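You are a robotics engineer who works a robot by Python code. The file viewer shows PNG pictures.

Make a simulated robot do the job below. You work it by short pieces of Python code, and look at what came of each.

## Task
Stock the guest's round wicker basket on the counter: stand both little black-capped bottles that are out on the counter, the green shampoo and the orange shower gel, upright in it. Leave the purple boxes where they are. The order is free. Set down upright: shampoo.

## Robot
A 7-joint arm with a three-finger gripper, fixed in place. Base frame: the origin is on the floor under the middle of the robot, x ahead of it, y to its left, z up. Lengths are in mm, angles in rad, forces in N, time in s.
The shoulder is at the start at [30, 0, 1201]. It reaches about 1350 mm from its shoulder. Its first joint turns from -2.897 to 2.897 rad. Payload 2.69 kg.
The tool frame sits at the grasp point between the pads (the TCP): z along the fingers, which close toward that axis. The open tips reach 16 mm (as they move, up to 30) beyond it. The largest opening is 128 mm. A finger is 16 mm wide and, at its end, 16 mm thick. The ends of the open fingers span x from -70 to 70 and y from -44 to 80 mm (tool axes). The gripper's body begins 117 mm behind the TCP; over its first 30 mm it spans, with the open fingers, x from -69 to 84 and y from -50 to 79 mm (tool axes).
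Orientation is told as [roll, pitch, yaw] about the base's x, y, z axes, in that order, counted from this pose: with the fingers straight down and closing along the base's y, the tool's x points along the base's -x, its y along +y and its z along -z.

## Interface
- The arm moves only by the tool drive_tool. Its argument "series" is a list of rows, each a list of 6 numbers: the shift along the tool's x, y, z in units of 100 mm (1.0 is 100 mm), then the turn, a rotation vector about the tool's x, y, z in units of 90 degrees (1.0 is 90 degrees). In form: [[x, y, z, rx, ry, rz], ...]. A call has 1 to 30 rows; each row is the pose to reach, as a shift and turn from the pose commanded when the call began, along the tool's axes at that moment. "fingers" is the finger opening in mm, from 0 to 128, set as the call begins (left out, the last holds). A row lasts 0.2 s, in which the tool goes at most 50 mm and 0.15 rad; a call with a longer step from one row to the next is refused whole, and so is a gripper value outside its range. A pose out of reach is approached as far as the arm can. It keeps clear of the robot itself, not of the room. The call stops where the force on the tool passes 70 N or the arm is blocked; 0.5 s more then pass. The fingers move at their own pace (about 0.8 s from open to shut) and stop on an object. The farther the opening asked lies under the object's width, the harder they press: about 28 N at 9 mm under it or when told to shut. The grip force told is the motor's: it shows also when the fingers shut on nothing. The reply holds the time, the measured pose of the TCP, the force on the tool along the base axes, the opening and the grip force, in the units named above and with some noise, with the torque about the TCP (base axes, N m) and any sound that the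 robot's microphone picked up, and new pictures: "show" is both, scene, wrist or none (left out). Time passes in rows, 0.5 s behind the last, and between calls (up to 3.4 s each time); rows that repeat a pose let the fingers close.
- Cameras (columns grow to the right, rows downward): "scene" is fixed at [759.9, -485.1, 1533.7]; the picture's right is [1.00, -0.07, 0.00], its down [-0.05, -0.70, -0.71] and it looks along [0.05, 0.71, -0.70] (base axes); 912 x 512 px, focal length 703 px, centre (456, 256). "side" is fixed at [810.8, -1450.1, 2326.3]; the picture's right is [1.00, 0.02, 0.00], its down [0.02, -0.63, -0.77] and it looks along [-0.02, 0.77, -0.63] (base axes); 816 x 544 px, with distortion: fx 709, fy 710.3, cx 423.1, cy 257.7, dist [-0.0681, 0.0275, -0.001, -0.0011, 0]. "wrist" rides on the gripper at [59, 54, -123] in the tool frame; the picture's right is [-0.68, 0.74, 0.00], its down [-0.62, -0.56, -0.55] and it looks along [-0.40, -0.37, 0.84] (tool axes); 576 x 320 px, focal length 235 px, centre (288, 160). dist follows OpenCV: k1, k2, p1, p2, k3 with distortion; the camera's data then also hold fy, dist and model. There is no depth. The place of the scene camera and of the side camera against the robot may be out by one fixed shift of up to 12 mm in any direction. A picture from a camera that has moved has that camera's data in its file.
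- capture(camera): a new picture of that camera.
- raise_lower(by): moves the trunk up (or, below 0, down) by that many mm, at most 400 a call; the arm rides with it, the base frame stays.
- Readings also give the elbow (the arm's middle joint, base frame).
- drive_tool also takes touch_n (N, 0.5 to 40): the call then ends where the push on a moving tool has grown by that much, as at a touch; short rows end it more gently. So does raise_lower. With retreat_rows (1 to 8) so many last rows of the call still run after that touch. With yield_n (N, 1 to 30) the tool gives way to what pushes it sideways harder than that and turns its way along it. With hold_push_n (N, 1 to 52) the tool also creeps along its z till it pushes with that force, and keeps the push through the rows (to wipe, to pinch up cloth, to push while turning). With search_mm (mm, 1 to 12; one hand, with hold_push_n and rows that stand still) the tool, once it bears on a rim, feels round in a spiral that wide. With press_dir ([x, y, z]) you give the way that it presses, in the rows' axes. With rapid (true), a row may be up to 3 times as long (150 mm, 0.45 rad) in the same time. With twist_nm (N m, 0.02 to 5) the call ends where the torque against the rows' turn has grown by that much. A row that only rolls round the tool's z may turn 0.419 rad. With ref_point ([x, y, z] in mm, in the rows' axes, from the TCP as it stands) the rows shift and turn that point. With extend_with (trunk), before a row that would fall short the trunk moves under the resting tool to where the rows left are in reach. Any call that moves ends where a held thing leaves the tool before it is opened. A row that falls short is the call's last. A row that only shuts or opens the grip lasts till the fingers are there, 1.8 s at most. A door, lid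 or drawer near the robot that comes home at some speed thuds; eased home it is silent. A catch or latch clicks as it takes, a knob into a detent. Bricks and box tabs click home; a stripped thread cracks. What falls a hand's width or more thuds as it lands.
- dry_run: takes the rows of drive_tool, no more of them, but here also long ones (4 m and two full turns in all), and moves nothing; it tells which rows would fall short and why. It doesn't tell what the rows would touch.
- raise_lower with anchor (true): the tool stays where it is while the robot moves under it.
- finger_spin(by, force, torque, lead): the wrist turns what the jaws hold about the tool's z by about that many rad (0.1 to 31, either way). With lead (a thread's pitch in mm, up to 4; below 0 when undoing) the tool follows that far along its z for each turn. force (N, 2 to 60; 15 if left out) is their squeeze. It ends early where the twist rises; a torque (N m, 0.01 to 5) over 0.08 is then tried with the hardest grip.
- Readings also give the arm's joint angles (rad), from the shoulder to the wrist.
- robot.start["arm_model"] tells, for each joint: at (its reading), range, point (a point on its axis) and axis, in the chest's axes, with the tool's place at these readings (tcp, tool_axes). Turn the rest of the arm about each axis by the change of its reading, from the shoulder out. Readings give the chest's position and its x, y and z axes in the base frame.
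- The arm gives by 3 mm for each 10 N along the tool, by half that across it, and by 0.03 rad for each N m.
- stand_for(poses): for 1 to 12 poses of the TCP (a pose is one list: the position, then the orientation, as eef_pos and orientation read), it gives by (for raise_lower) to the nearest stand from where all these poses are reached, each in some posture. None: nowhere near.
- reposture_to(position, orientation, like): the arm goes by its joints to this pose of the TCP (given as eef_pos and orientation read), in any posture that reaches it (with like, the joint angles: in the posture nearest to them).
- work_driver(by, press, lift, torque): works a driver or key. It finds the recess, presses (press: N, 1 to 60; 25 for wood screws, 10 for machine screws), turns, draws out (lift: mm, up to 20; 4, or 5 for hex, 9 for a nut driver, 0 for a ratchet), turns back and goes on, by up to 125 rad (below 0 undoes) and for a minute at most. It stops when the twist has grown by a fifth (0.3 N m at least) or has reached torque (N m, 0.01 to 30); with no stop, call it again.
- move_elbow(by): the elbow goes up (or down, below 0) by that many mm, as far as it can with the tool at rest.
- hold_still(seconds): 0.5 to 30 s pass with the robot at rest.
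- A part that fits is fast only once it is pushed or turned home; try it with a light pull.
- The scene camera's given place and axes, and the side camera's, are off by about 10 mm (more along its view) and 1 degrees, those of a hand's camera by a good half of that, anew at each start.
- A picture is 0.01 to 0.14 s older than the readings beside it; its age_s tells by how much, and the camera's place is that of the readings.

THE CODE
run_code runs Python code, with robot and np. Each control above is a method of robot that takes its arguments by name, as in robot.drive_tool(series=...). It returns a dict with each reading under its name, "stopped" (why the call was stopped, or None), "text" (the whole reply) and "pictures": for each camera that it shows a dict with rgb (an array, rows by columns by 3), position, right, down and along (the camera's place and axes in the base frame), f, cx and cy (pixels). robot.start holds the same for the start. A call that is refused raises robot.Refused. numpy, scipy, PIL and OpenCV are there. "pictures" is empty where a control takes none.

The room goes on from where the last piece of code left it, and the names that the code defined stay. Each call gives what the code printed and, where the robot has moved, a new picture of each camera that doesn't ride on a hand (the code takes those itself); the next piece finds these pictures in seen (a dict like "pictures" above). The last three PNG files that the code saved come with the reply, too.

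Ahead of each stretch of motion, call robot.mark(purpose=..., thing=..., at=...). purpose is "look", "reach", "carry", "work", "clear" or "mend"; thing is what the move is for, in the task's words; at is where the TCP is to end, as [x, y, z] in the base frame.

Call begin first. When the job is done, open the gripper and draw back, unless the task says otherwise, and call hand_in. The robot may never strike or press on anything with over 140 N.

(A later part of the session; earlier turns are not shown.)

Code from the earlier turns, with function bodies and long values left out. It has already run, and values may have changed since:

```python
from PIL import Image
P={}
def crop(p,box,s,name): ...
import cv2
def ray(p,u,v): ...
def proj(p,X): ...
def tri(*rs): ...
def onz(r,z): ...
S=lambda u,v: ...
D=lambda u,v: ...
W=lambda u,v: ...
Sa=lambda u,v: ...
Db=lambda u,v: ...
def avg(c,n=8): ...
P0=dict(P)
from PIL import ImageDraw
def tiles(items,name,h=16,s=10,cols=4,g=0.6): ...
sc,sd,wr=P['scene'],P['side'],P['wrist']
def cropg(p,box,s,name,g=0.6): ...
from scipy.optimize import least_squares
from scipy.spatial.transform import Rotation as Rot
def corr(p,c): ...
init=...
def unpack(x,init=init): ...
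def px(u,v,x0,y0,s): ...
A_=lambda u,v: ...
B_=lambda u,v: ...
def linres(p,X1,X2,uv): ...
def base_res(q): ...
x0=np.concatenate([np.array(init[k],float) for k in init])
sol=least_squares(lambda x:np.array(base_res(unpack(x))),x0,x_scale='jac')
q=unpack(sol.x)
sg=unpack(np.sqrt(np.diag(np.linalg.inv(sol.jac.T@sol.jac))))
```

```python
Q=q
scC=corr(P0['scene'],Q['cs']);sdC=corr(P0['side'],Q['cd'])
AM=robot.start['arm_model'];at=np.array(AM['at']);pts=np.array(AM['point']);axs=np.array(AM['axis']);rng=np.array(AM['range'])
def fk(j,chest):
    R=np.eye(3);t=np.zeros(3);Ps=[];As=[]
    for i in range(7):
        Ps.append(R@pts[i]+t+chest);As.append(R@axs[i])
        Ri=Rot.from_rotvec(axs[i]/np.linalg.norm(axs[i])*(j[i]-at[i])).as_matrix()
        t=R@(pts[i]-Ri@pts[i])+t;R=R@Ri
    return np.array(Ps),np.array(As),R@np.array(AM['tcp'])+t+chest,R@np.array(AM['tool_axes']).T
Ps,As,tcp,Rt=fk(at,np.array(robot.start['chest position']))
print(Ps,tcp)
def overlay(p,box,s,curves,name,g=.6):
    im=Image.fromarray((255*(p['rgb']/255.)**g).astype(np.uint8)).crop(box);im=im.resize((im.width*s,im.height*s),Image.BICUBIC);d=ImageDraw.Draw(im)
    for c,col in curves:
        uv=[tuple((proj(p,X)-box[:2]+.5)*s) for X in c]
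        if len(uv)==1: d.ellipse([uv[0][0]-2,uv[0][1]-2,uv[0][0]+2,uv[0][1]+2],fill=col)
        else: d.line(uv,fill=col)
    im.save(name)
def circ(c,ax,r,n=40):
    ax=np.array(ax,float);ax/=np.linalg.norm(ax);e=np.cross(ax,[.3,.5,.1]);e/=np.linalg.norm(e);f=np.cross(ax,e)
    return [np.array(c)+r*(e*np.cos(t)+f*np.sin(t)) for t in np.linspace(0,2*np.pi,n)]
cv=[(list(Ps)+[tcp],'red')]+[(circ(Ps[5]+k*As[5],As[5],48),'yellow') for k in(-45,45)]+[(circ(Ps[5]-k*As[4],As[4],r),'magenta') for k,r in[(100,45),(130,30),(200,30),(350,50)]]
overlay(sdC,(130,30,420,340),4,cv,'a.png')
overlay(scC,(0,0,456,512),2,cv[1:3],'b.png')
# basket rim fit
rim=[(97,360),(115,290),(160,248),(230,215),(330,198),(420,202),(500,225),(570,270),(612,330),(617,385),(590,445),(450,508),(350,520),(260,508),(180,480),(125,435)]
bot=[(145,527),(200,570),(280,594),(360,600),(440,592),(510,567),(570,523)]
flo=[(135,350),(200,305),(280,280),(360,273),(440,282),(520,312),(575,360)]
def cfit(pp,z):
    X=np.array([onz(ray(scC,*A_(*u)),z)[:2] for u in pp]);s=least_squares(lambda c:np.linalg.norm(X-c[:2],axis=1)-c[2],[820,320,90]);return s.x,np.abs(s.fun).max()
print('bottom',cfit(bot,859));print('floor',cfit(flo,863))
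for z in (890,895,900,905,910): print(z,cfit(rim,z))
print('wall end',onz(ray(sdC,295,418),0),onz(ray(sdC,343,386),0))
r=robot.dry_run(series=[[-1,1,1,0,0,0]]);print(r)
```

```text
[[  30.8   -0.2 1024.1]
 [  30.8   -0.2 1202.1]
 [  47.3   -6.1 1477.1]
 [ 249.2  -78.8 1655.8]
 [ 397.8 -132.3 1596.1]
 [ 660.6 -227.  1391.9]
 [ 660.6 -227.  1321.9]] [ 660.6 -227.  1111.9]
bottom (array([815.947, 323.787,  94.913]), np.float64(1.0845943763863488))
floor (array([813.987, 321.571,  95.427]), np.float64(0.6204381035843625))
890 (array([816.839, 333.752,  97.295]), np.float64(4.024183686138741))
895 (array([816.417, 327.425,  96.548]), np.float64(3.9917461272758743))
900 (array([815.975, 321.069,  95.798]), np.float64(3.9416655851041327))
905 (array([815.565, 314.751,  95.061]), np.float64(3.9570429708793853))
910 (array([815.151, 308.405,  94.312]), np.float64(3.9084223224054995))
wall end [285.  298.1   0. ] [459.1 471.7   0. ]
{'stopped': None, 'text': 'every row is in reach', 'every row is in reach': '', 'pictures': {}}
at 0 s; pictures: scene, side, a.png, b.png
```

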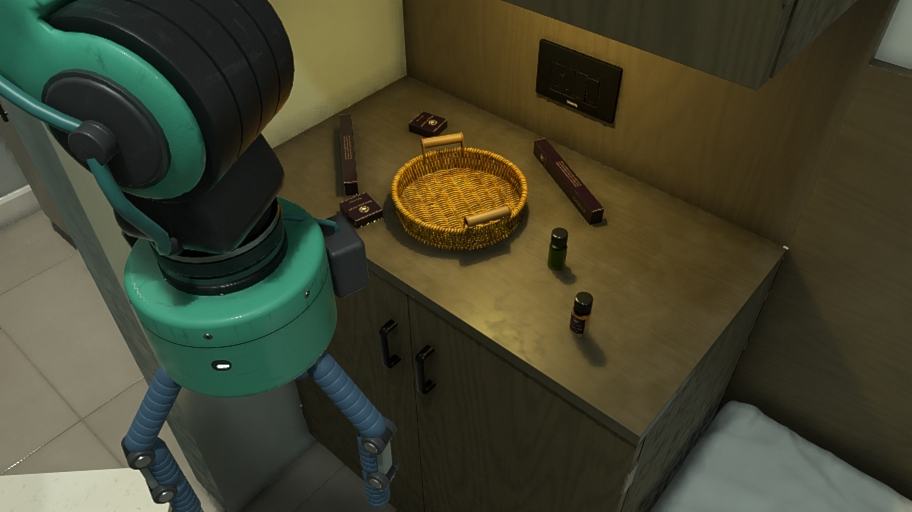

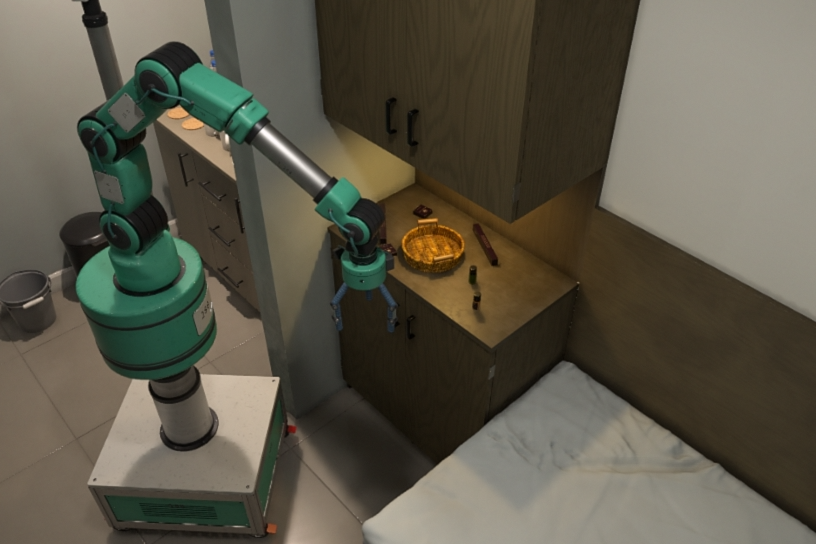

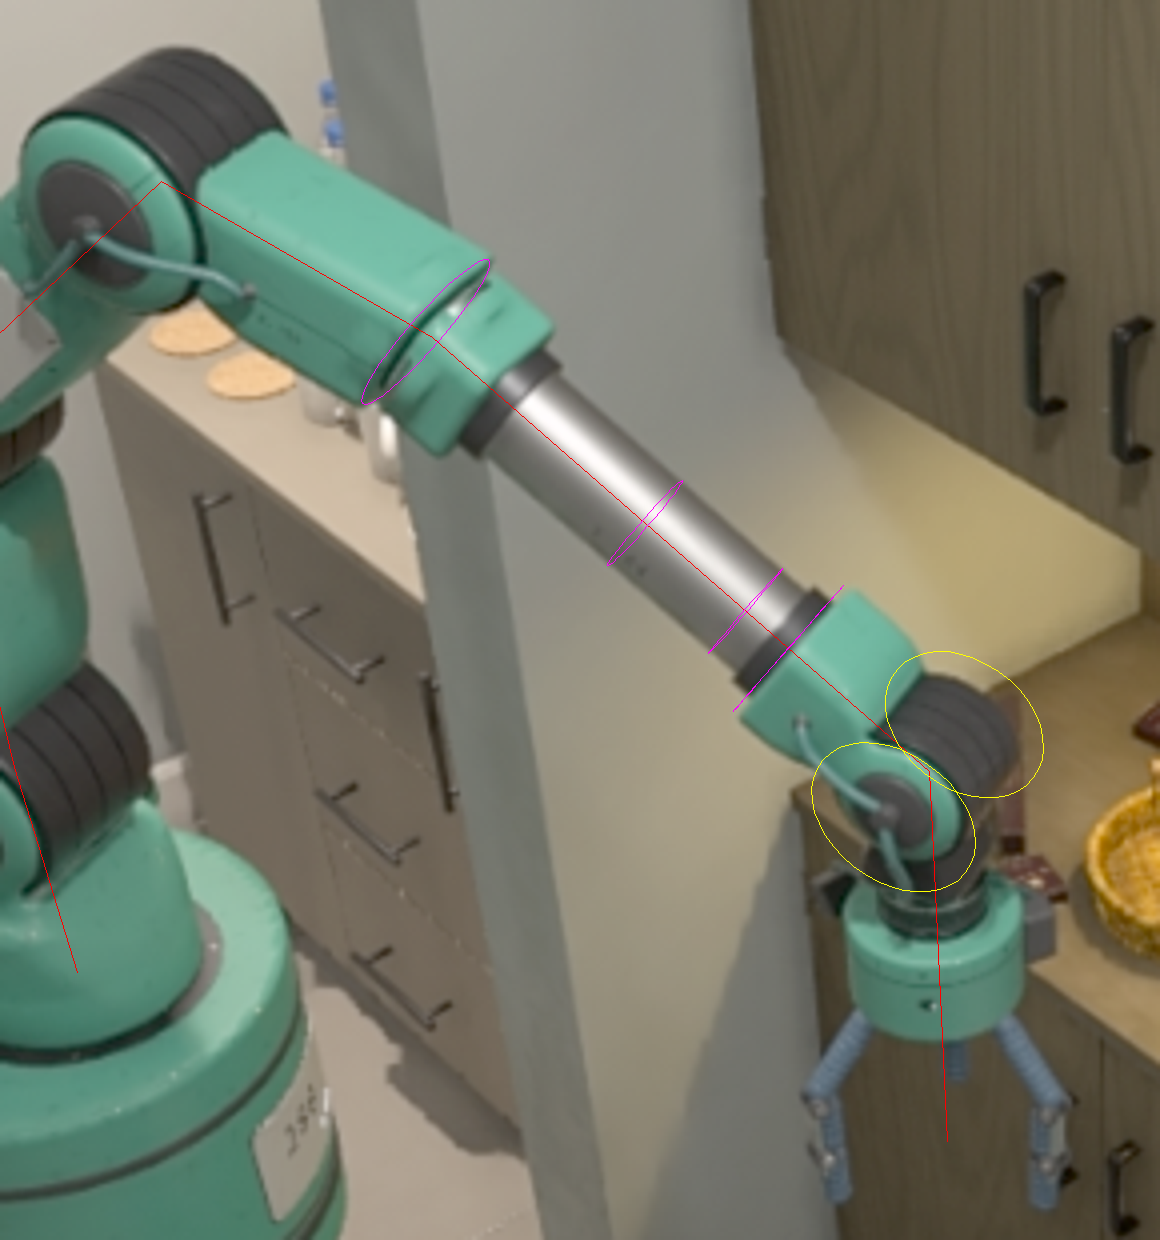

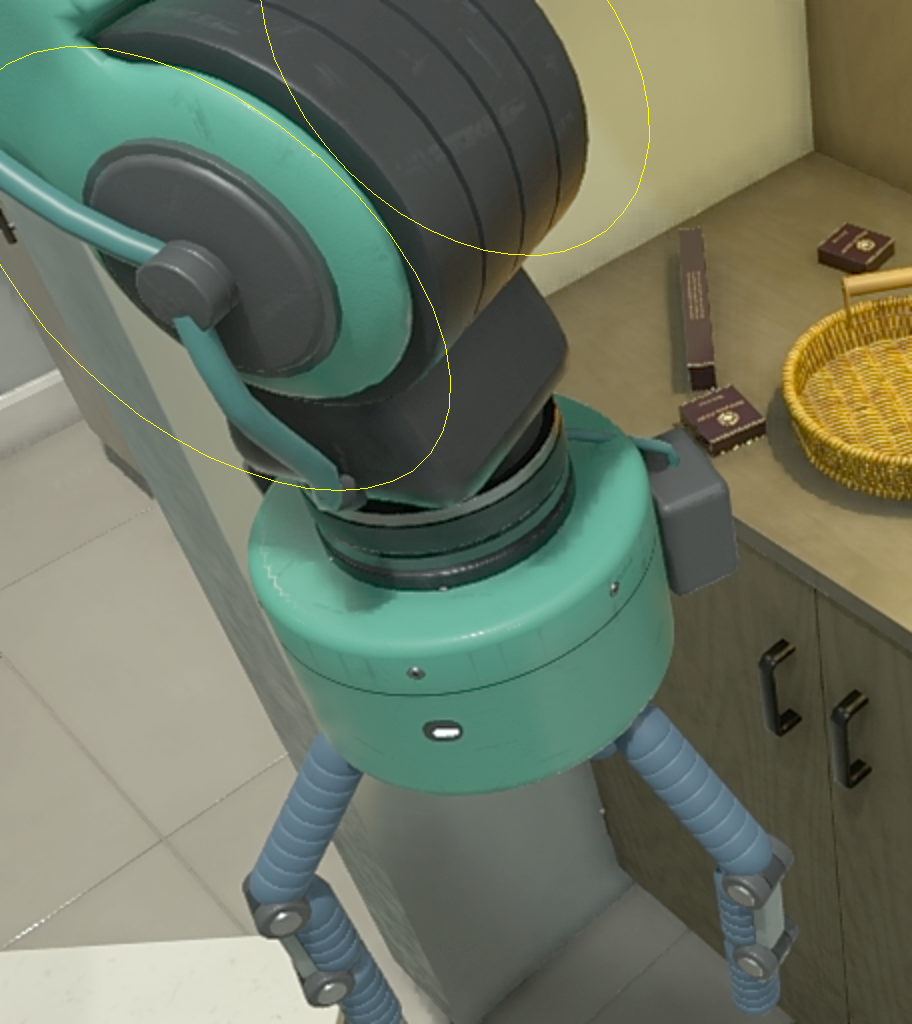

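```python
R0=np.diag([-1.,1,-1])
def Rof(o): return Rot.from_euler('xyz',o).as_matrix()@R0
def ori(R): return Rot.from_matrix(R@R0).as_euler('xyz')
th=Q['th'][0];nv=np.array([np.cos(th),np.sin(th),0]);av=np.array([-np.sin(th),np.cos(th),0]);O=np.array([*Q['FR'],0])
CUPZ=1280;H=858
def room(X): X=np.array(X)-O; return np.array([X@av,X@nv,X[2]])
def boxd(p,lo,hi):
    d=np.maximum(np.array(lo)-p,p-np.array(hi));return np.linalg.norm(np.maximum(d,0))+min(d.max(),0)
def ik(p,R,chest,j4=None,j0=None,fix=3):
    j0=at.copy() if j0 is None else np.array(j0,float)
    def f(j):
        _,_,t,Rt=fk(j,chest)
        r=[*(t-p),*(300*Rot.from_matrix(Rt@R.T).as_rotvec())]
        if j4 is not None:r.append(30*(j[fix]-j4))
        else: r.extend(1*(j-j0))
        return r
    s=least_squares(f,np.clip(j0,rng[:,0]+1e-3,rng[:,1]-1e-3),bounds=(rng[:,0],rng[:,1]));return s.x,np.linalg.norm(s.fun[:6])
def clear(j,chest):
    Ps,As,t,Rt=fk(j,chest)
    sp=[(Ps[5]-k*As[4],r) for k,r in[(0,46),(30,46),(60,46),(90,46),(130,32),(170,32),(210,32),(250,32),(290,52),(345,55)]]
    sp+=[(Ps[5]+k*As[5],44) for k in(-35,35)]+[(Ps[4]+(Ps[3]-Ps[4])*k,60+20*k) for k in(.33,.66,1)]+[(Ps[2]+(Ps[3]-Ps[2])*k,80) for k in(0,.33,.66)]
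    c=min(min(boxd(room(X),[0,20,CUPZ],[747,403,2100]),boxd(room(X),[320,-15,CUPZ+40],[430,25,CUPZ+200]))-r for X,r in sp)
    w=min(boxd(room(X),[747,-235,0],[850,403,2500])-r for X,r in sp)
    return round(c),round(w),round(np.degrees(np.arcsin(-As[4][2])),1)
for cz in (1202,1056):
  for nm,p in [('orange',[950,72,900]),('green',[941,191,900]),('bask',[815,322,905])]:
    for j4 in (.1,.4,.7,1.0):
        ch=np.array([1,0,cz]);j,e=ik(np.array(p),R0,ch,j4);print(cz,nm,j.round(2),round(e,1),clear(j,ch))
```

```text
1202 orange [-0.08  0.67  1.14  0.1   0.    1.23  0.08] 0.0 (24, 177, np.float64(19.6))
1202 orange [-0.08  0.67  0.95  0.4   0.    1.12  0.08] 0.0 (15, 176, np.float64(25.7))
1202 orange [-0.08  0.73  0.68  0.7   0.    1.03  0.08] 0.0 (6, 176, np.float64(31.2))
1202 orange [-0.08  0.87  0.33  1.    0.    0.95  0.08] 0.0 (-3, 176, np.float64(35.7))
1202 green [-0.21  0.7   1.11  0.1   0.    1.24  0.21] 0.0 (7, 140, np.float64(19.2))
1202 green [-0.21  0.7   0.91  0.4   0.    1.13  0.21] 0.0 (-13, 141, np.float64(25.3))
1202 green [-0.21  0.76  0.64  0.7   0.    1.03  0.21] 0.0 (-23, 139, np.float64(30.8))
1202 green [-0.21  0.9   0.28  1.    0.    0.96  0.21] 0.0 (-36, 137, np.float64(35.1))
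1202 bask [-0.39  0.4   1.46  0.1   0.    1.18  0.39] 0.0 (-1, 77, np.float64(22.1))
1202 bask [-0.39  0.4   1.26  0.4   0.    1.08  0.39] 0.0 (-17, 79, np.float64(28.2))
1202 bask [-0.39  0.46  1.01  0.7   0.    0.98  0.39] 0.0 (-32, 82, np.float64(34.1))
1202 bask [-0.39  0.58  0.68  1.    0.    0.88  0.39] 0.0 (-45, 77, np.float64(39.6))
1056 orange [-0.08  0.54  1.11  0.1   0.    1.39  0.08] 0.0 (38, 178, np.float64(10.2))
1056 orange [-0.08  0.54  0.91  0.4   0.    1.29  0.08] 0.0 (29, 179, np.float64(16.3))
1056 orange [-0.08  0.61  0.64  0.7   0.    1.19  0.08] 0.0 (21, 178, np.float64(21.8))
1056 orange [-0.08  0.74  0.28  1.    0.    1.11  0.08] 0.0 (14, 176, np.float64(26.1))
1056 green [-0.21  0.57  1.07  0.1   0.    1.4   0.21] 0.0 (39, 138, np.float64(9.9))
1056 green [-0.21  0.57  0.88  0.4   0.    1.29  0.21] 0.0 (18, 138, np.float64(16.0))
1056 green [-0.21  0.64  0.6   0.7   0.    1.2   0.21] 0.0 (0, 139, np.float64(21.4))
1056 green [-0.21  0.78  0.24  1.    0.    1.12  0.21] 0.0 (-13, 140, np.float64(25.6))
1056 bask [-0.39  0.26  1.42  0.1   0.    1.36  0.39] 0.0 (28, 77, np.float64(12.1))
1056 bask [-0.39  0.26  1.22  0.4   0.    1.25  0.39] 0.0 (10, 76, np.float64(18.1))
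1056 bask [-0.39  0.32  0.97  0.7   0.    1.15  0.39] 0.0 (-6, 77, np.float64(24.0))
1056 bask [-0.39  0.44  0.64  1.    0.    1.06  0.39] 0.0 (-20, 80, np.float64(29.3))
at 0 s; pictures: none, as the robot has not moved
```

```python
def Rtilt(deg,dirdeg,yaw=0):
    d=np.radians(dirdeg);ax=np.array([-np.sin(d),np.cos(d),0])   # wrist leans toward dirdeg
    return Rot.from_rotvec(ax*np.radians(deg)).as_matrix()@Rot.from_euler('z',np.radians(yaw)).as_matrix()@R0
ch=np.array([1,0,1054.])
def fingers_pts(p,R,w):
    r=w/2+8;tip=30-14*((r-32)/40)**2;out=[]
    for a in (90,210,330):
        e=np.array([np.cos(np.radians(a)),np.sin(np.radians(a)),0])
        for dz,rr,dr in[(8,8,0),(20,8,0),(34,12,2),(54,12,2),(75,14,2)]: out.append((p+R@(e*(r+dr)+[0,0,tip-dz]),rr))
    return out
def wcam(p,R):
    Rs=Rof(robot.start['orientation']);w=P0['wrist'];c=dict(w);M=R@Rs.T
    c['position']=p+M@(w['position']-np.array(robot.start['eef_pos']))
    for k in['right','down','along']:c[k]=M@w[k]
    return c
for p,t,d in [([905,20,985],25,260),([900,25,985],22,255),([915,25,980],28,260)]:
    p=np.array(p,float);R=Rtilt(t,d);j,e=ik(p,R,ch,.1);print(p,j.round(2),round(e,1),clear(j,ch))
    c=wcam(p,R);print([proj(c,X).round() for X in([950,72,858],[950,72,917],[941,191,858],[941,191,917])])
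    for s in np.linspace(0,1,6):
        jj=at+(j-at)*s;_,_,tc,Rt=fk(jj,ch);print('  ',tc.round(),clear(jj,ch),round(min(X[2]-r for X,r in fingers_pts(tc,Rt,128))))
print(robot.stand_for(poses=[[950,72,900,0,0,0],[780,342,905,0,0,0]])['text'])
```

```text
[905.  20. 985.] [ 0.11  0.28  1.33  0.1   0.44  1.42 -0.18] 0.0 (35, 226, np.float64(7.9))
[array([303., 114.]), array([328., 123.]), array([365.,  33.]), array([404.,  23.])]
   [ 661. -227.  964.] (277, 269, np.float64(36.2)) 948
   [ 739. -196.  967.] (220, 262, np.float64(30.5)) 947
   [ 805. -154.  970.] (164, 255, np.float64(24.9)) 946
   [ 856. -102.  973.] (114, 246, np.float64(19.2)) 945
   [890. -43. 977.] (70, 237, np.float64(13.5)) 946
   [905.  20. 985.] (35, 226, np.float64(7.9)) 950
[900.  25. 985.] [ 0.09  0.22  1.38  0.1   0.39  1.38 -0.15] 0.0 (28, 219, np.float64(7.7))
[array([306., 114.]), array([330., 126.]), array([372.,  31.]), array([413.,  24.])]
   [ 661. -227.  964.] (277, 269, np.float64(36.2)) 948
   [ 739. -195.  968.] (218, 261, np.float64(30.5)) 948
   [ 804. -152.  971.] (161, 253, np.float64(24.8)) 947
   [854. -99. 974.] (109, 243, np.float64(19.1)) 946
   [886. -39. 978.] (64, 231, np.float64(13.4)) 947
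   [900.  25. 985.] (28, 219, np.float64(7.7)) 951
[915.  25. 980.] [ 0.12  0.31  1.31  0.1   0.49  1.41 -0.2 ] 0.0 (39, 229, np.float64(8.5))
[array([291., 116.]), array([317., 122.]), array([351.,  33.]), array([391.,  21.])]
   [ 661. -227.  964.] (277, 269, np.float64(36.2)) 948
   [ 741. -195.  966.] (220, 263, np.float64(30.6)) 945
   [ 809. -152.  967.] (165, 256, np.float64(25.1)) 942
   [862. -99. 968.] (115, 248, np.float64(19.6)) 939
   [898. -39. 973.] (72, 239, np.float64(14.1)) 939
   [915.  25. 980.] (39, 229, np.float64(8.5)) 943
by: 0.0
at 0 s; pictures: scene, side
```

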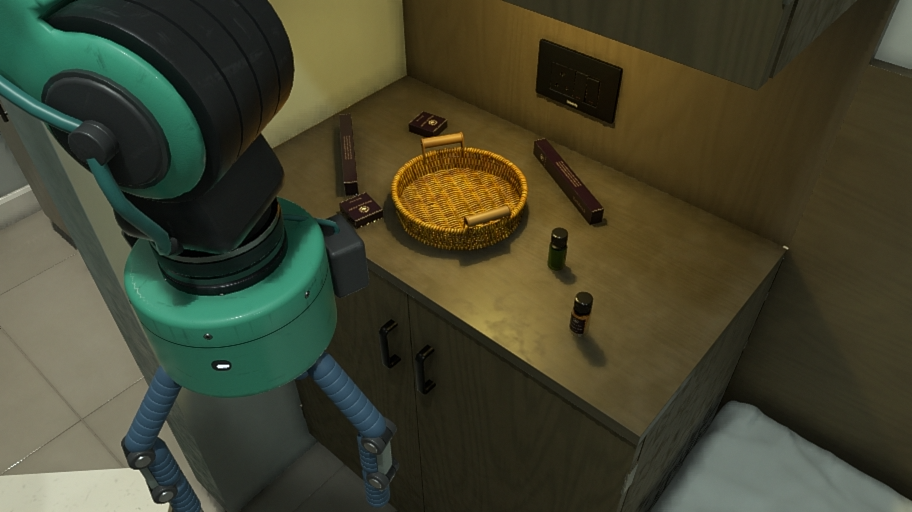

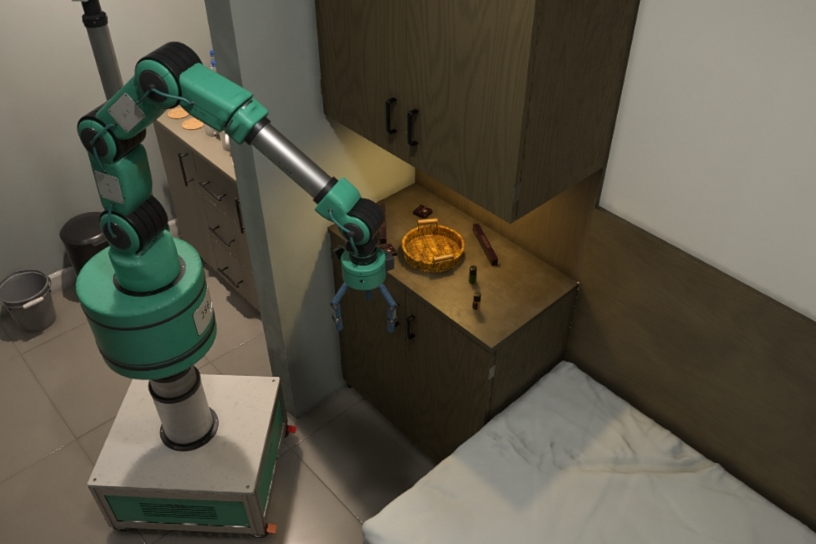

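```python
robot.mark(purpose='reach',thing='orange shower gel',at=[950,72,900])
r=robot.raise_lower(by=-146);print(r['text'])
LOG=[]
def snap(r,cams=('scene','side','wrist'),n=5):
    d={c:avg(c,n) for c in cams};d['r']=r;LOG.append(d);return d
d1=snap(r)
ch=np.array(r['chest position'])
p=np.array([888.,2,968]);R=Rtilt(25,260);j,e=ik(p,R,ch,.1);print(j,e,clear(j,ch))
if r['stopped'] is None and clear(j,ch)[0]>45:
    r=robot.reposture_to(position=p.tolist(),orientation=ori(R).tolist(),like=j.tolist());print(r['text'])
    CMD=(p,R)
    d2=snap(r);print(clear(r['joint angles'],np.array(r['chest position'])))
    cropg(d2['wrist'],(0,0,576,320),3,'c.png')
```

```text
time: 2.4
eef_pos: [659.7, -226.1, 965.1]
orientation: [0.0, -0.001, 0.001]
wrist_force: [0.2, -0.1, -0.5]
wrist_torque: [-0.02, -0.04, 0.0]
gripper_width: 128.1
grasp_force: 0.0
joint angles: [0.346, 0.058, 0.663, 1.48, 0.0, 0.941, -0.346]
elbow: [247.5, -79.1, 1507.4]
trunk travel left (down, up): [-2.0, 348.0]
chest position: [0.1, 0.6, 1055.6]
chest axes: [[1.0, 0.0004, -0.0001], [-0.0004, 1.0, 0.0], [0.0001, 0.0, 1.0]]
[ 0.137  0.234  1.401  0.1    0.443  1.405 -0.211] 4.840251427837034e-13 (64, 230, np.float64(9.5))
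time: 5.6
eef_pos: [888.3, 2.4, 968.4]
orientation: [0.426, -0.074, -0.017]
wrist_force: [0.5, -0.6, 0.8]
wrist_torque: [0.01, -0.02, -0.02]
gripper_width: 128.1
grasp_force: 0.0
joint angles: [0.134, 0.269, 1.014, 0.63, 0.457, 1.241, -0.286]
elbow: [377.2, -47.7, 1351.5]
trunk travel left (down, up): [-2.0, 348.0]
chest position: [0.1, -0.1, 1052.1]
chest axes: [[1.0, 0.0004, -0.0002], [-0.0004, 1.0, 0.0], [0.0002, 0.0, 1.0]]
(61, 231, np.float64(19.6))
at 6 s; pictures: scene, side, c.png
```

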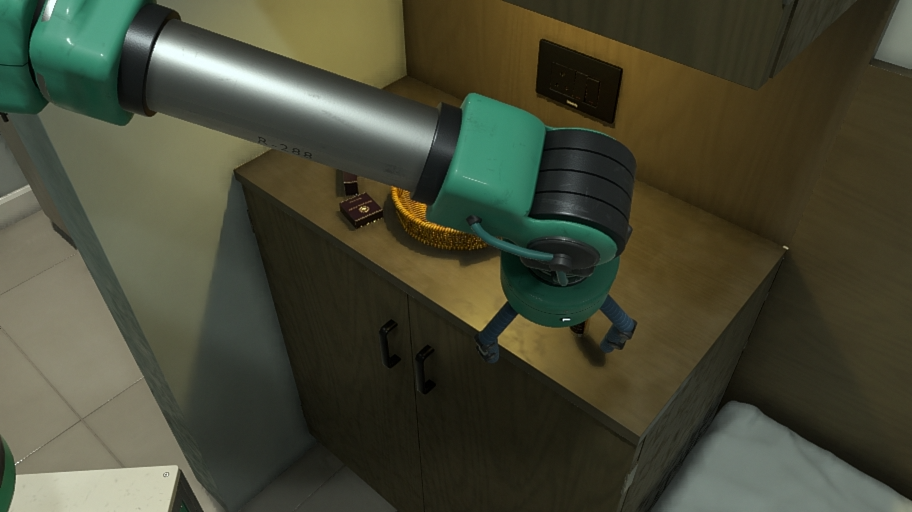

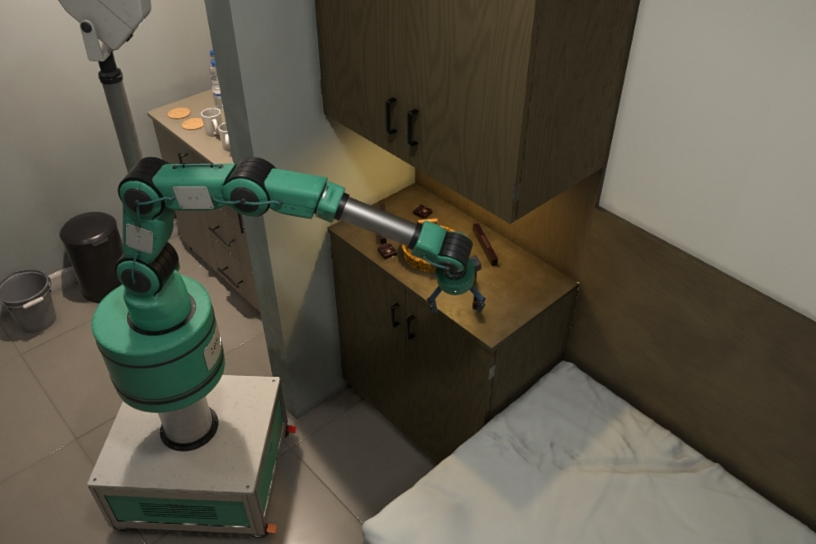

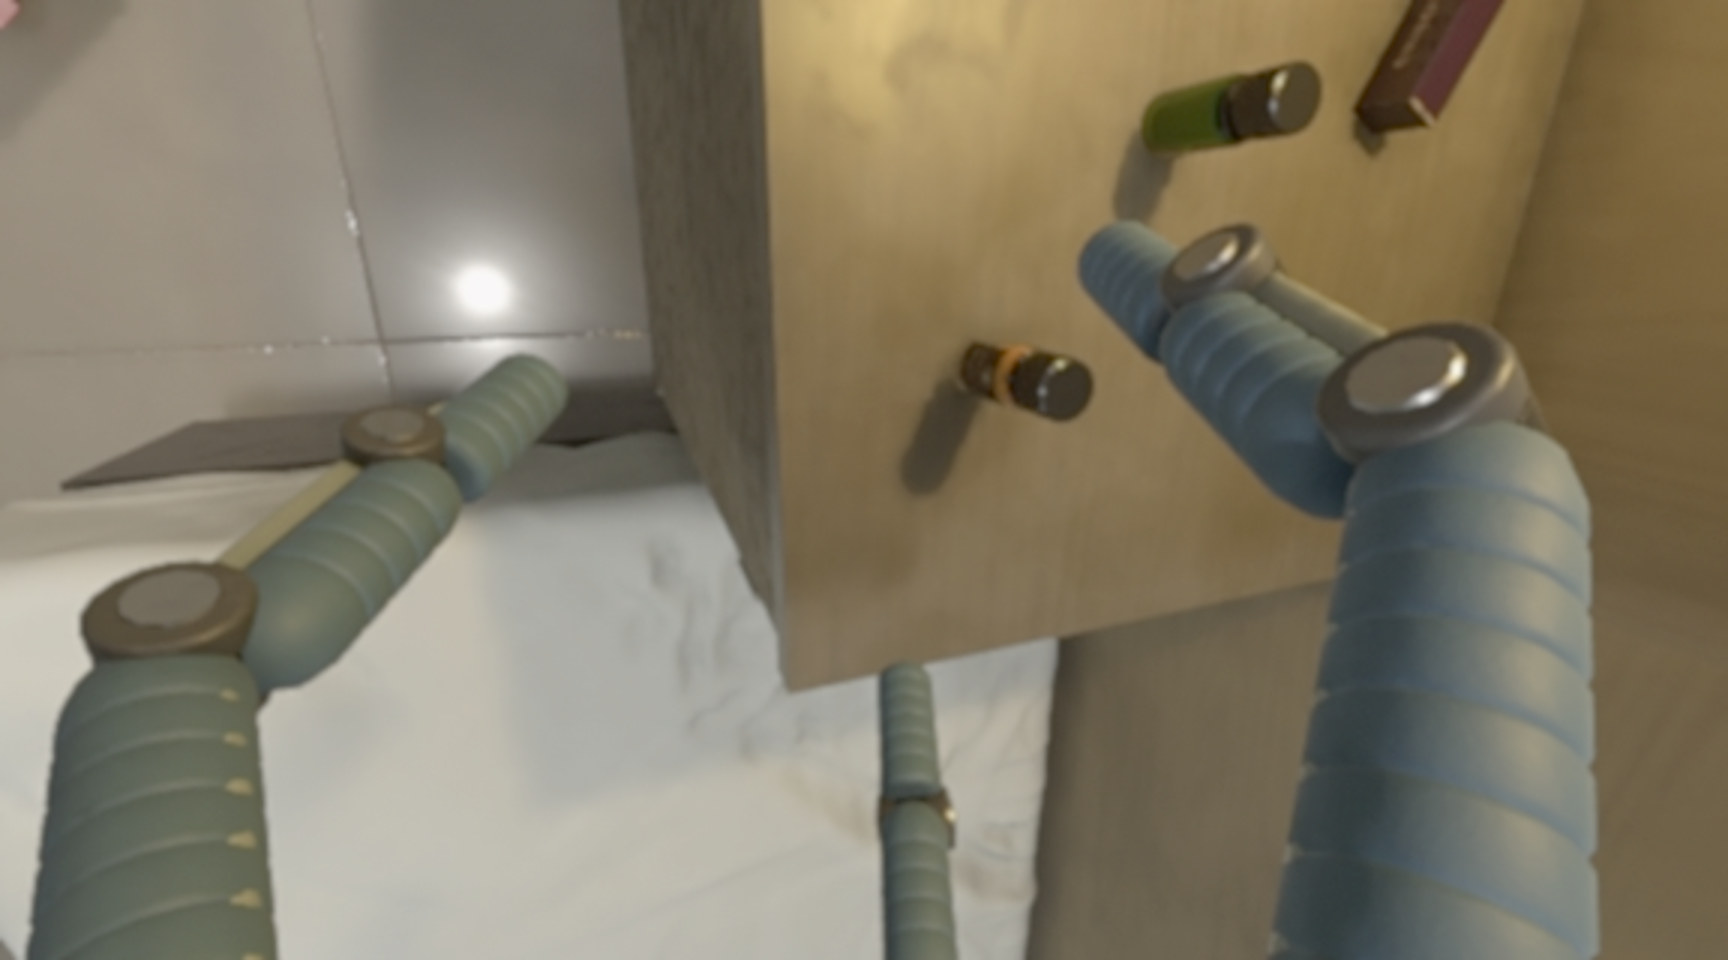

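```python
w2=d2['wrist']
tiles([(w2,354,129),(w2,328,123),(w2,431,32),(w2,390,41),(w2,263,230),(w2,468,38),(d2['scene'],235,171),(sc,597,216),(sc,584,298),(sc,578,326),(sc,559,233),(sc,556,262)],'a.png')
cropg(d1['wrist'],(0,0,576,320),2,'b.png')
ch=np.array(d2['r']['chest position']);Ps,As,tcp,Rt=fk(d2['r']['joint angles'],ch);print(tcp)
cv=[(list(Ps[3:])+[tcp],'red')]+[(circ(Ps[5]+k*As[5],As[5],40),'yellow') for k in(-38,38)]+[([Ps[5]-60*As[5],Ps[5]],'cyan')]+[(circ(Ps[5]-k*As[4],As[4],r),'magenta') for k,r in[(130,30),(200,30)]]+[([X],'red') for X,_ in fingers_pts(np.array(d2['r']['eef_pos']),Rof(d2['r']['orientation']),128)]
s2=corr(d2['scene'],Q['cs']);overlay(s2,(100,0,700,400),3,cv,'c.png')
for d in (d1,d2):
    Rr=Rof(d['r']['orientation']);print(Rr.T@(d['wrist']['position']-d['r']['eef_pos']),Rr.T@d['wrist']['along'])
```

```text
[888.231   2.111 970.339]
[  57.023   53.557 -123.057] [-0.405 -0.37   0.836]
[  57.378   54.983 -123.202] [-0.403 -0.371  0.837]
at 6 s; pictures: a.png, b.png, c.png
```

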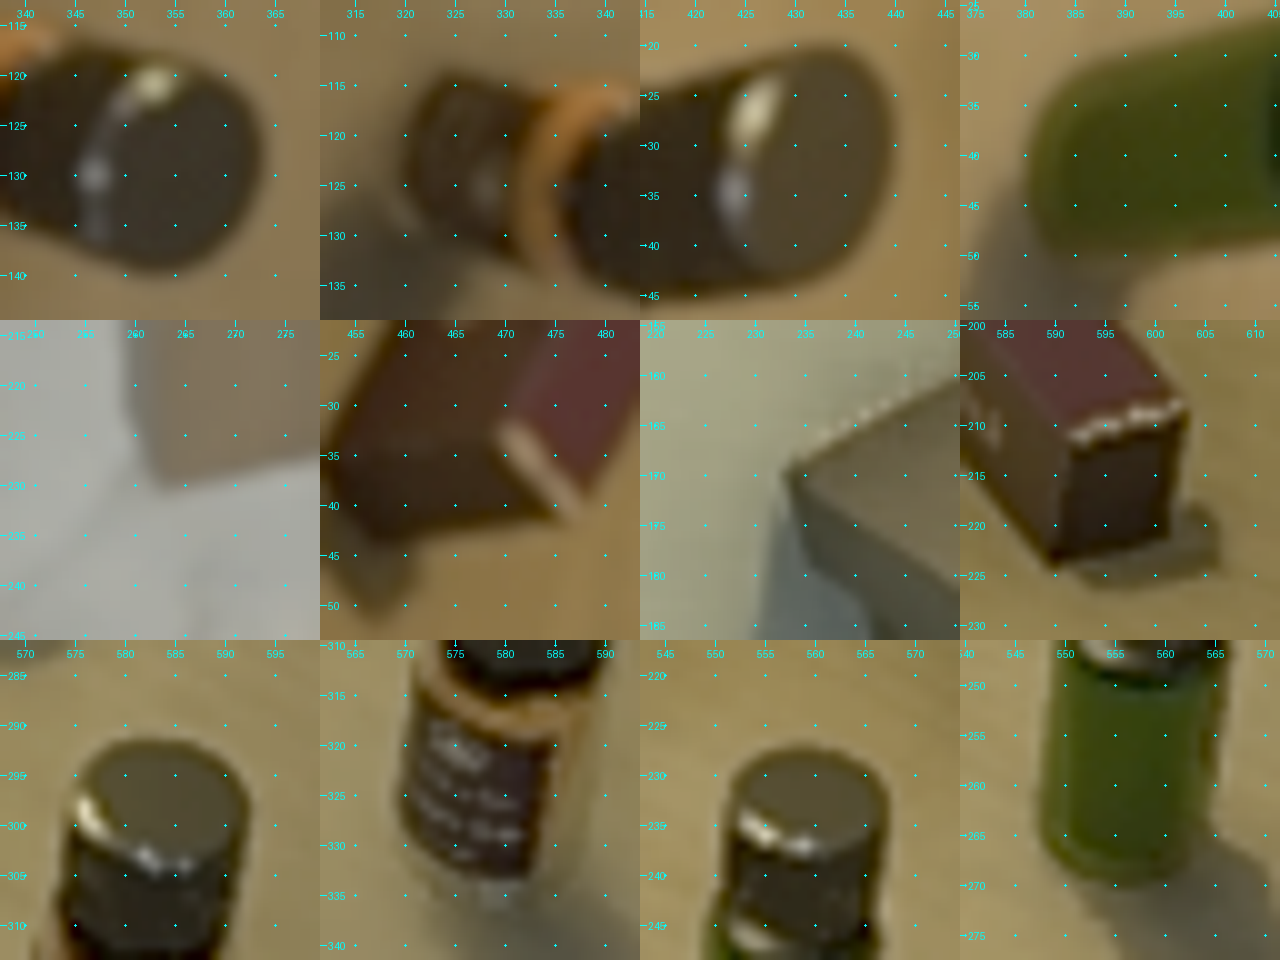

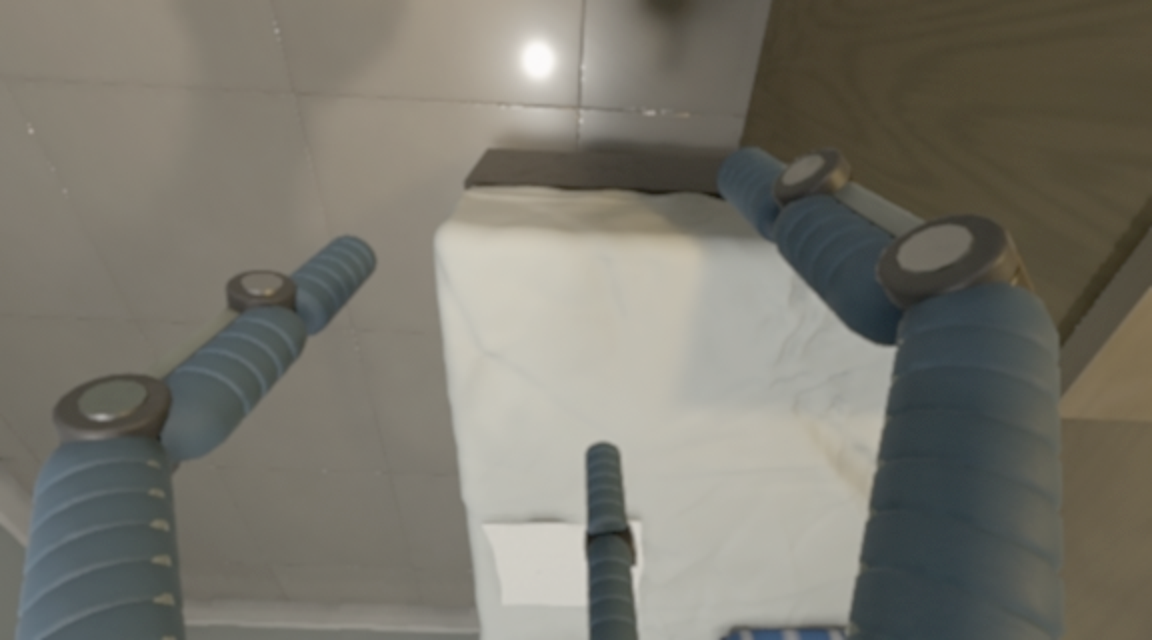

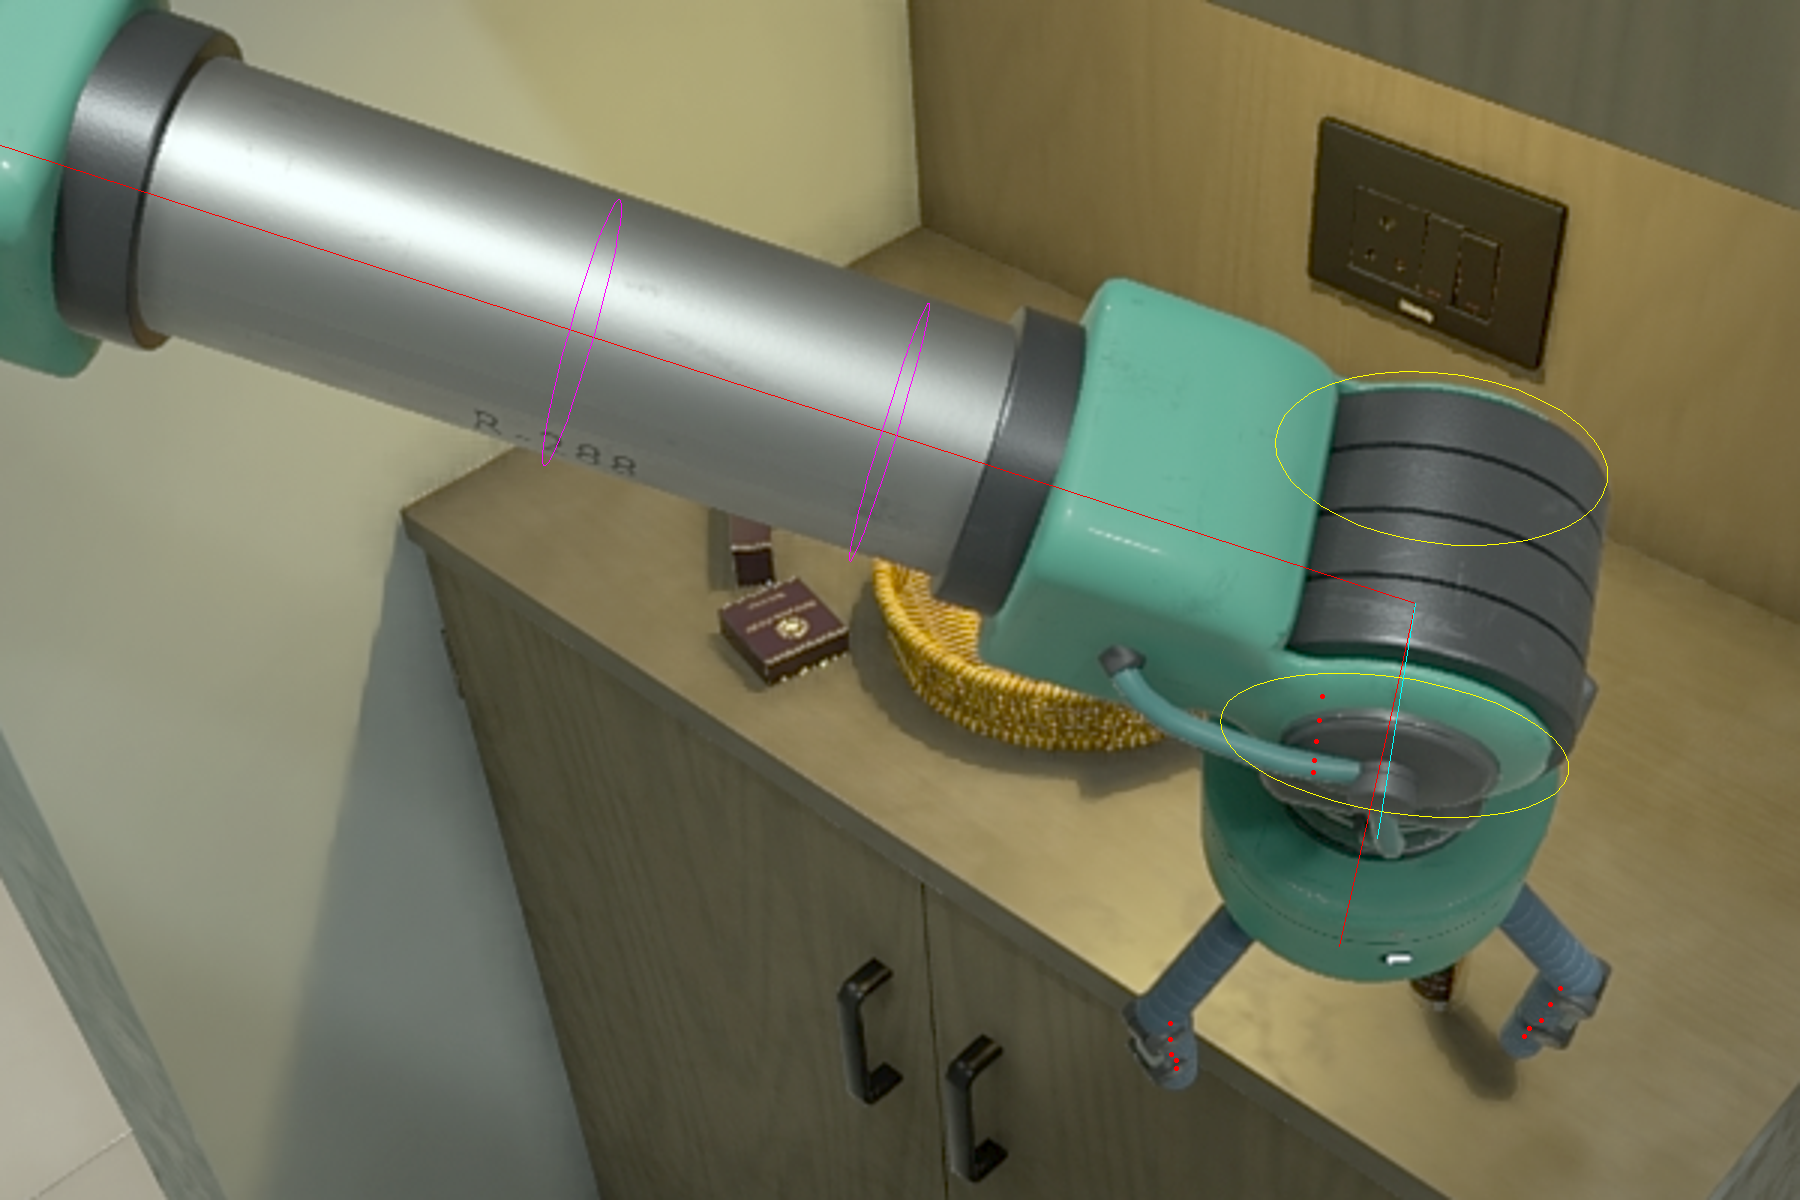

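```python
def wc(d,cw):
    M=Rof(d['r']['orientation'])@Rof(robot.start['orientation']).T
    return corr(d['wrist'],np.r_[M@cw[:3],M@cw[3:]])
init2={k:list(v) for k,v in Q.items()};init2.update(b1=[995,270,880],b2=[1010,275,880],t1=[600,-100],t2=[300,-500],bed=[550,-350,300],e0=[0]*6,e1=[0]*6,e2=[0]*6)
W3=lambda u,v:px(u,v,0,0,3);W2=lambda u,v:px(u,v,0,0,2)
def res2(q):
    q0=dict(q);q0['cw']=q['cw']+q['e0'];r=base_res(q0)
    s=corr(P0['scene'],q['cs']);d=corr(P0['side'],q['cd']);w0=corr(P0['wrist'],q0['cw']);w1=wc(d1,q['cw']+q['e1']);w=wc(d2,q['cw']+q['e2'])
    for k in('e0','e1','e2'): r.extend(q[k][:3]/.5);r.extend(q[k][3:]/.001)
    th=q['th'][0];n=np.array([np.cos(th),np.sin(th),0]);a=np.array([-np.sin(th),np.cos(th),0]);h=q['h'][0];O=np.array([*q['FR'],0])
    Rm=lambda A,N,z:O+A*a+N*n+[0,0,z]
    def ob(p,X,uv,sg=0.7): r.extend((proj(p,X)-np.array(uv))/sg)
    bh=q['bh'][0];Dp=q['Dp'][0]
    ob(w,[*q['o'],h+bh],(354.6,128.7),.5);ob(w,[*q['g'],h+bh],(431.3,31.6),.5);ob(w,[*q['g'],h],(388,41),1);ob(w,Rm(0,0,h),(263.5,230.3))
    ob(w,q['b1'],(470,32));ob(s,q['b1'],(591.5,211));ob(w,q['b2'],(477.3,41));ob(s,q['b2'],(603.2,208));ob(w,[*q['b1'][:2],h],(451.7,36.5));ob(s,[*q['b1'][:2],h],(590,224.3))
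    ob(s,Rm(q['Wd'][0],0,h),(233.3,170))
    r.append(linres(w,Rm(0,0,h),Rm(200,0,h),W3(762,0)));r.append(linres(w,Rm(0,0,h),Rm(0,200,h),W3(1335,578)))
    for uv in[(1585,0),(1497,320)]: r.append(linres(w,Rm(100,Dp,h),Rm(200,Dp,h),W3(*uv))/1.5)
    for uv in[(1151,290),(1062,398)]: r.append(linres(w1,Rm(0,0,h),Rm(100,0,h),W2(*uv))/1.5)
    for uv in[(1070,419),(1150,420)]: r.append(linres(w1,Rm(0,0,h),Rm(0,100,h),W2(*uv)))
    for cam,uv in[(w0,W3(870,150)),(w1,W2(580,108)),(w,W3(382,342))]: ob(cam,[*q['t1'],0],uv)
    for cam,uv in[(w0,W3(487,130)),(w1,W2(296,93))]: ob(cam,[*q['t2'],0],uv,1)
    for cam,uv in[(w0,W3(722,243)),(w1,W2(464,187)),(w,W3(62,487))]: ob(cam,q['bed'],uv,1)
    p=np.array(d2['r']['eef_pos']);R=Rof(d2['r']['orientation']);tr=q['tipr'][0];tz=1110-q['tipz'][0]
    ob(s,p+R@[tr*.866,-tr/2,tz],px(1177,1070,100,0,3),1);ob(s,p+R@[-tr*.866,-tr/2,tz],px(1521,1041,100,0,3),1)
    return r
def solve(res,init):
    x0=np.concatenate([np.array(init[k],float) for k in init])
    sol=least_squares(lambda x:np.array(res(unpack(x,init))),x0,x_scale='jac')
    q=unpack(sol.x,init);sg=unpack(np.sqrt(np.diag(np.linalg.inv(sol.jac.T@sol.jac))),init)
    for k in q: print(k,q[k],sg[k])
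    print(sol.cost,sol.fun.round(1));return q
Q2=solve(res2,init2)
```

```text
cs [ 0.837 -8.052  6.276  0.014  0.003 -0.001] [2.159 1.888 2.993 0.002 0.003 0.003]
cd [ 2.926 -5.683 -3.2   -0.009 -0.017  0.004] [5.399 5.593 5.55  0.003 0.003 0.003]
cw [-2.865  7.954  4.019  0.003  0.015  0.005] [1.027 1.005 1.888 0.003 0.003 0.003]
FR [990.501 -79.739] [1.169 1.209]
th [0.787] [0.003]
h [851.251] [2.414]
Wd [753.398] [3.542]
Dp [406.8] [2.199]
cup [   3.159   22.521 1276.53 ] [1.727 4.015 3.032]
o [951.864  78.235] [1.079 1.49 ]
g [942.952 199.123] [1.145 2.101]
bh [58.954] [0.962]
hfl [765.815 423.553] [ 1.966 19.565]
hfr [830.077 436.108] [ 2.279 19.764]
hnl [820.343 232.346] [ 1.83 16.01]
hnr [881.907 251.975] [ 2.644 16.353]
hz [58.297] [13.473]
tipz [1100.972] [2.011]
tipr [71.826] [0.56]
colz [318.202] [10.37]
b1 [1008.426  280.774  875.821] [1.458 2.581 2.535]
b2 [1026.286  286.367  875.945] [2.654 4.54  4.026]
t1 [ 715.934 -271.707] [3.964 3.724]
t2 [ 290.458 -698.595] [5.351 5.426]
bed [ 641.593 -458.103  319.176] [ 3.318  5.201 10.103]
e0 [-0.021  0.041 -0.068  0.    -0.     0.   ] [0.46  0.462 0.478 0.001 0.001 0.001]
e1 [-0.072 -0.056  0.022 -0.     0.    -0.   ] [0.486 0.48  0.472 0.001 0.001 0.001]
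e2 [ 0.092  0.015  0.046 -0.    -0.     0.   ] [0.466 0.467 0.479 0.001 0.001 0.001]
24.523043274297038 [ 0.1 -0.5 -0.4 -0.2  0.4 -0.5  0.  -0.2 -0.2 -0.3  0.2 -0.3  0.   0.1  0.1  0.   0.1  0.2 -0.2 -0.2  0.2 -0.   0.8 -1.1 -0.3  0.4 -0.2 -0.1  1.4
  0.2  0.3 -0.1  0.3 -0.9 -1.8  0.1  0.7  0.5 -0.4 -0.8  0.4 -0.3 -0.2 -0.  -0.2  0.   0.3 -0.   0.1  0.  -0.1  0.5 -0.4 -0.8  0.5 -0.2 -0.2  0.4
  0.3 -0.   0.2  0.  -0.  -0.4 -0.1 -0.1 -0.5 -0.1 -0.2 -0.3  0.3 -0.1 -0.3 -0.1  0.   0.1 -0.9  0.7  1.1  0.3 -0.1  0.3 -0.6 -0.4 -0.7 -1.4  0.3
 -0.8  2.3  1.1  0.5  2.1  0.7 -0.   0.1 -0.1  0.4 -0.3  0.2 -0.1 -0.1  0.  -0.1  0.3 -0.2  0.2  0.   0.1 -0.3 -0.   0.1  1.  -0.   0.3  0.2  0.2
 -0.3 -1.2  0.6  0.1  0.7  0.6  0.1  0.  -0.   0.   0.  -0.8 -0.9 -0.3 -0.8 -0.4  0.4 -0.2  0.5  0.6  1.1  0.4 -0.2  0.3 -0.8 -0.4 -0.2 -0.6  0.1
  0.8 -0.1  0.8 -0.1 -0.7  0.1 -0.2  0.6  0.4 -1.2 -0.1  0.6 -0.4 -0.3  0.9 -0.8]
at 6 s; pictures: none, as the robot has not moved
```

```python
Q=Q2;scC=corr(P0['scene'],Q['cs']);sdC=corr(P0['side'],Q['cd'])
th=Q['th'][0];nv=np.array([np.cos(th),np.sin(th),0]);av=np.array([-np.sin(th),np.cos(th),0]);O=np.array([*Q['FR'],0]);CUPZ=1276;H=851
print('bottom',cfit(bot,H+1));print('floor',cfit(flo,H+4),cfit(rim,H+41))
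robot.mark(purpose='reach',thing='orange shower gel',at=[952,78,892])
r=robot.move_elbow(by=-85);print(r['text']);print(clear(r['joint angles'],np.array(r['chest position'])))
```

```text
bottom (array([816.089, 332.22 ,  95.53 ]), np.float64(1.1240993180490477))
floor (array([814.697, 331.932,  96.324]), np.float64(0.6424357155096345)) (array([816.411, 331.586,  96.984]), np.float64(3.7900372397905926))
time: 7.1
eef_pos: [887.8, 2.8, 964.9]
orientation: [0.426, -0.074, -0.017]
wrist_force: [-0.3, -0.4, -0.4]
wrist_torque: [0.0, 0.0, 0.0]
gripper_width: 128.1
grasp_force: 0.0
joint angles: [0.134, 0.227, 1.375, 0.147, 0.44, 1.391, -0.213]
elbow: [362.4, -43.8, 1265.3]
trunk travel left (down, up): [1.0, 351.0]
chest position: [0.2, -0.0, 1050.1]
chest axes: [[1.0, 0.0004, -0.0003], [-0.0004, 1.0, 0.0], [0.0003, 0.0, 1.0]]
(68, 235, np.float64(10.2))
at 7 s; pictures: scene, side
```

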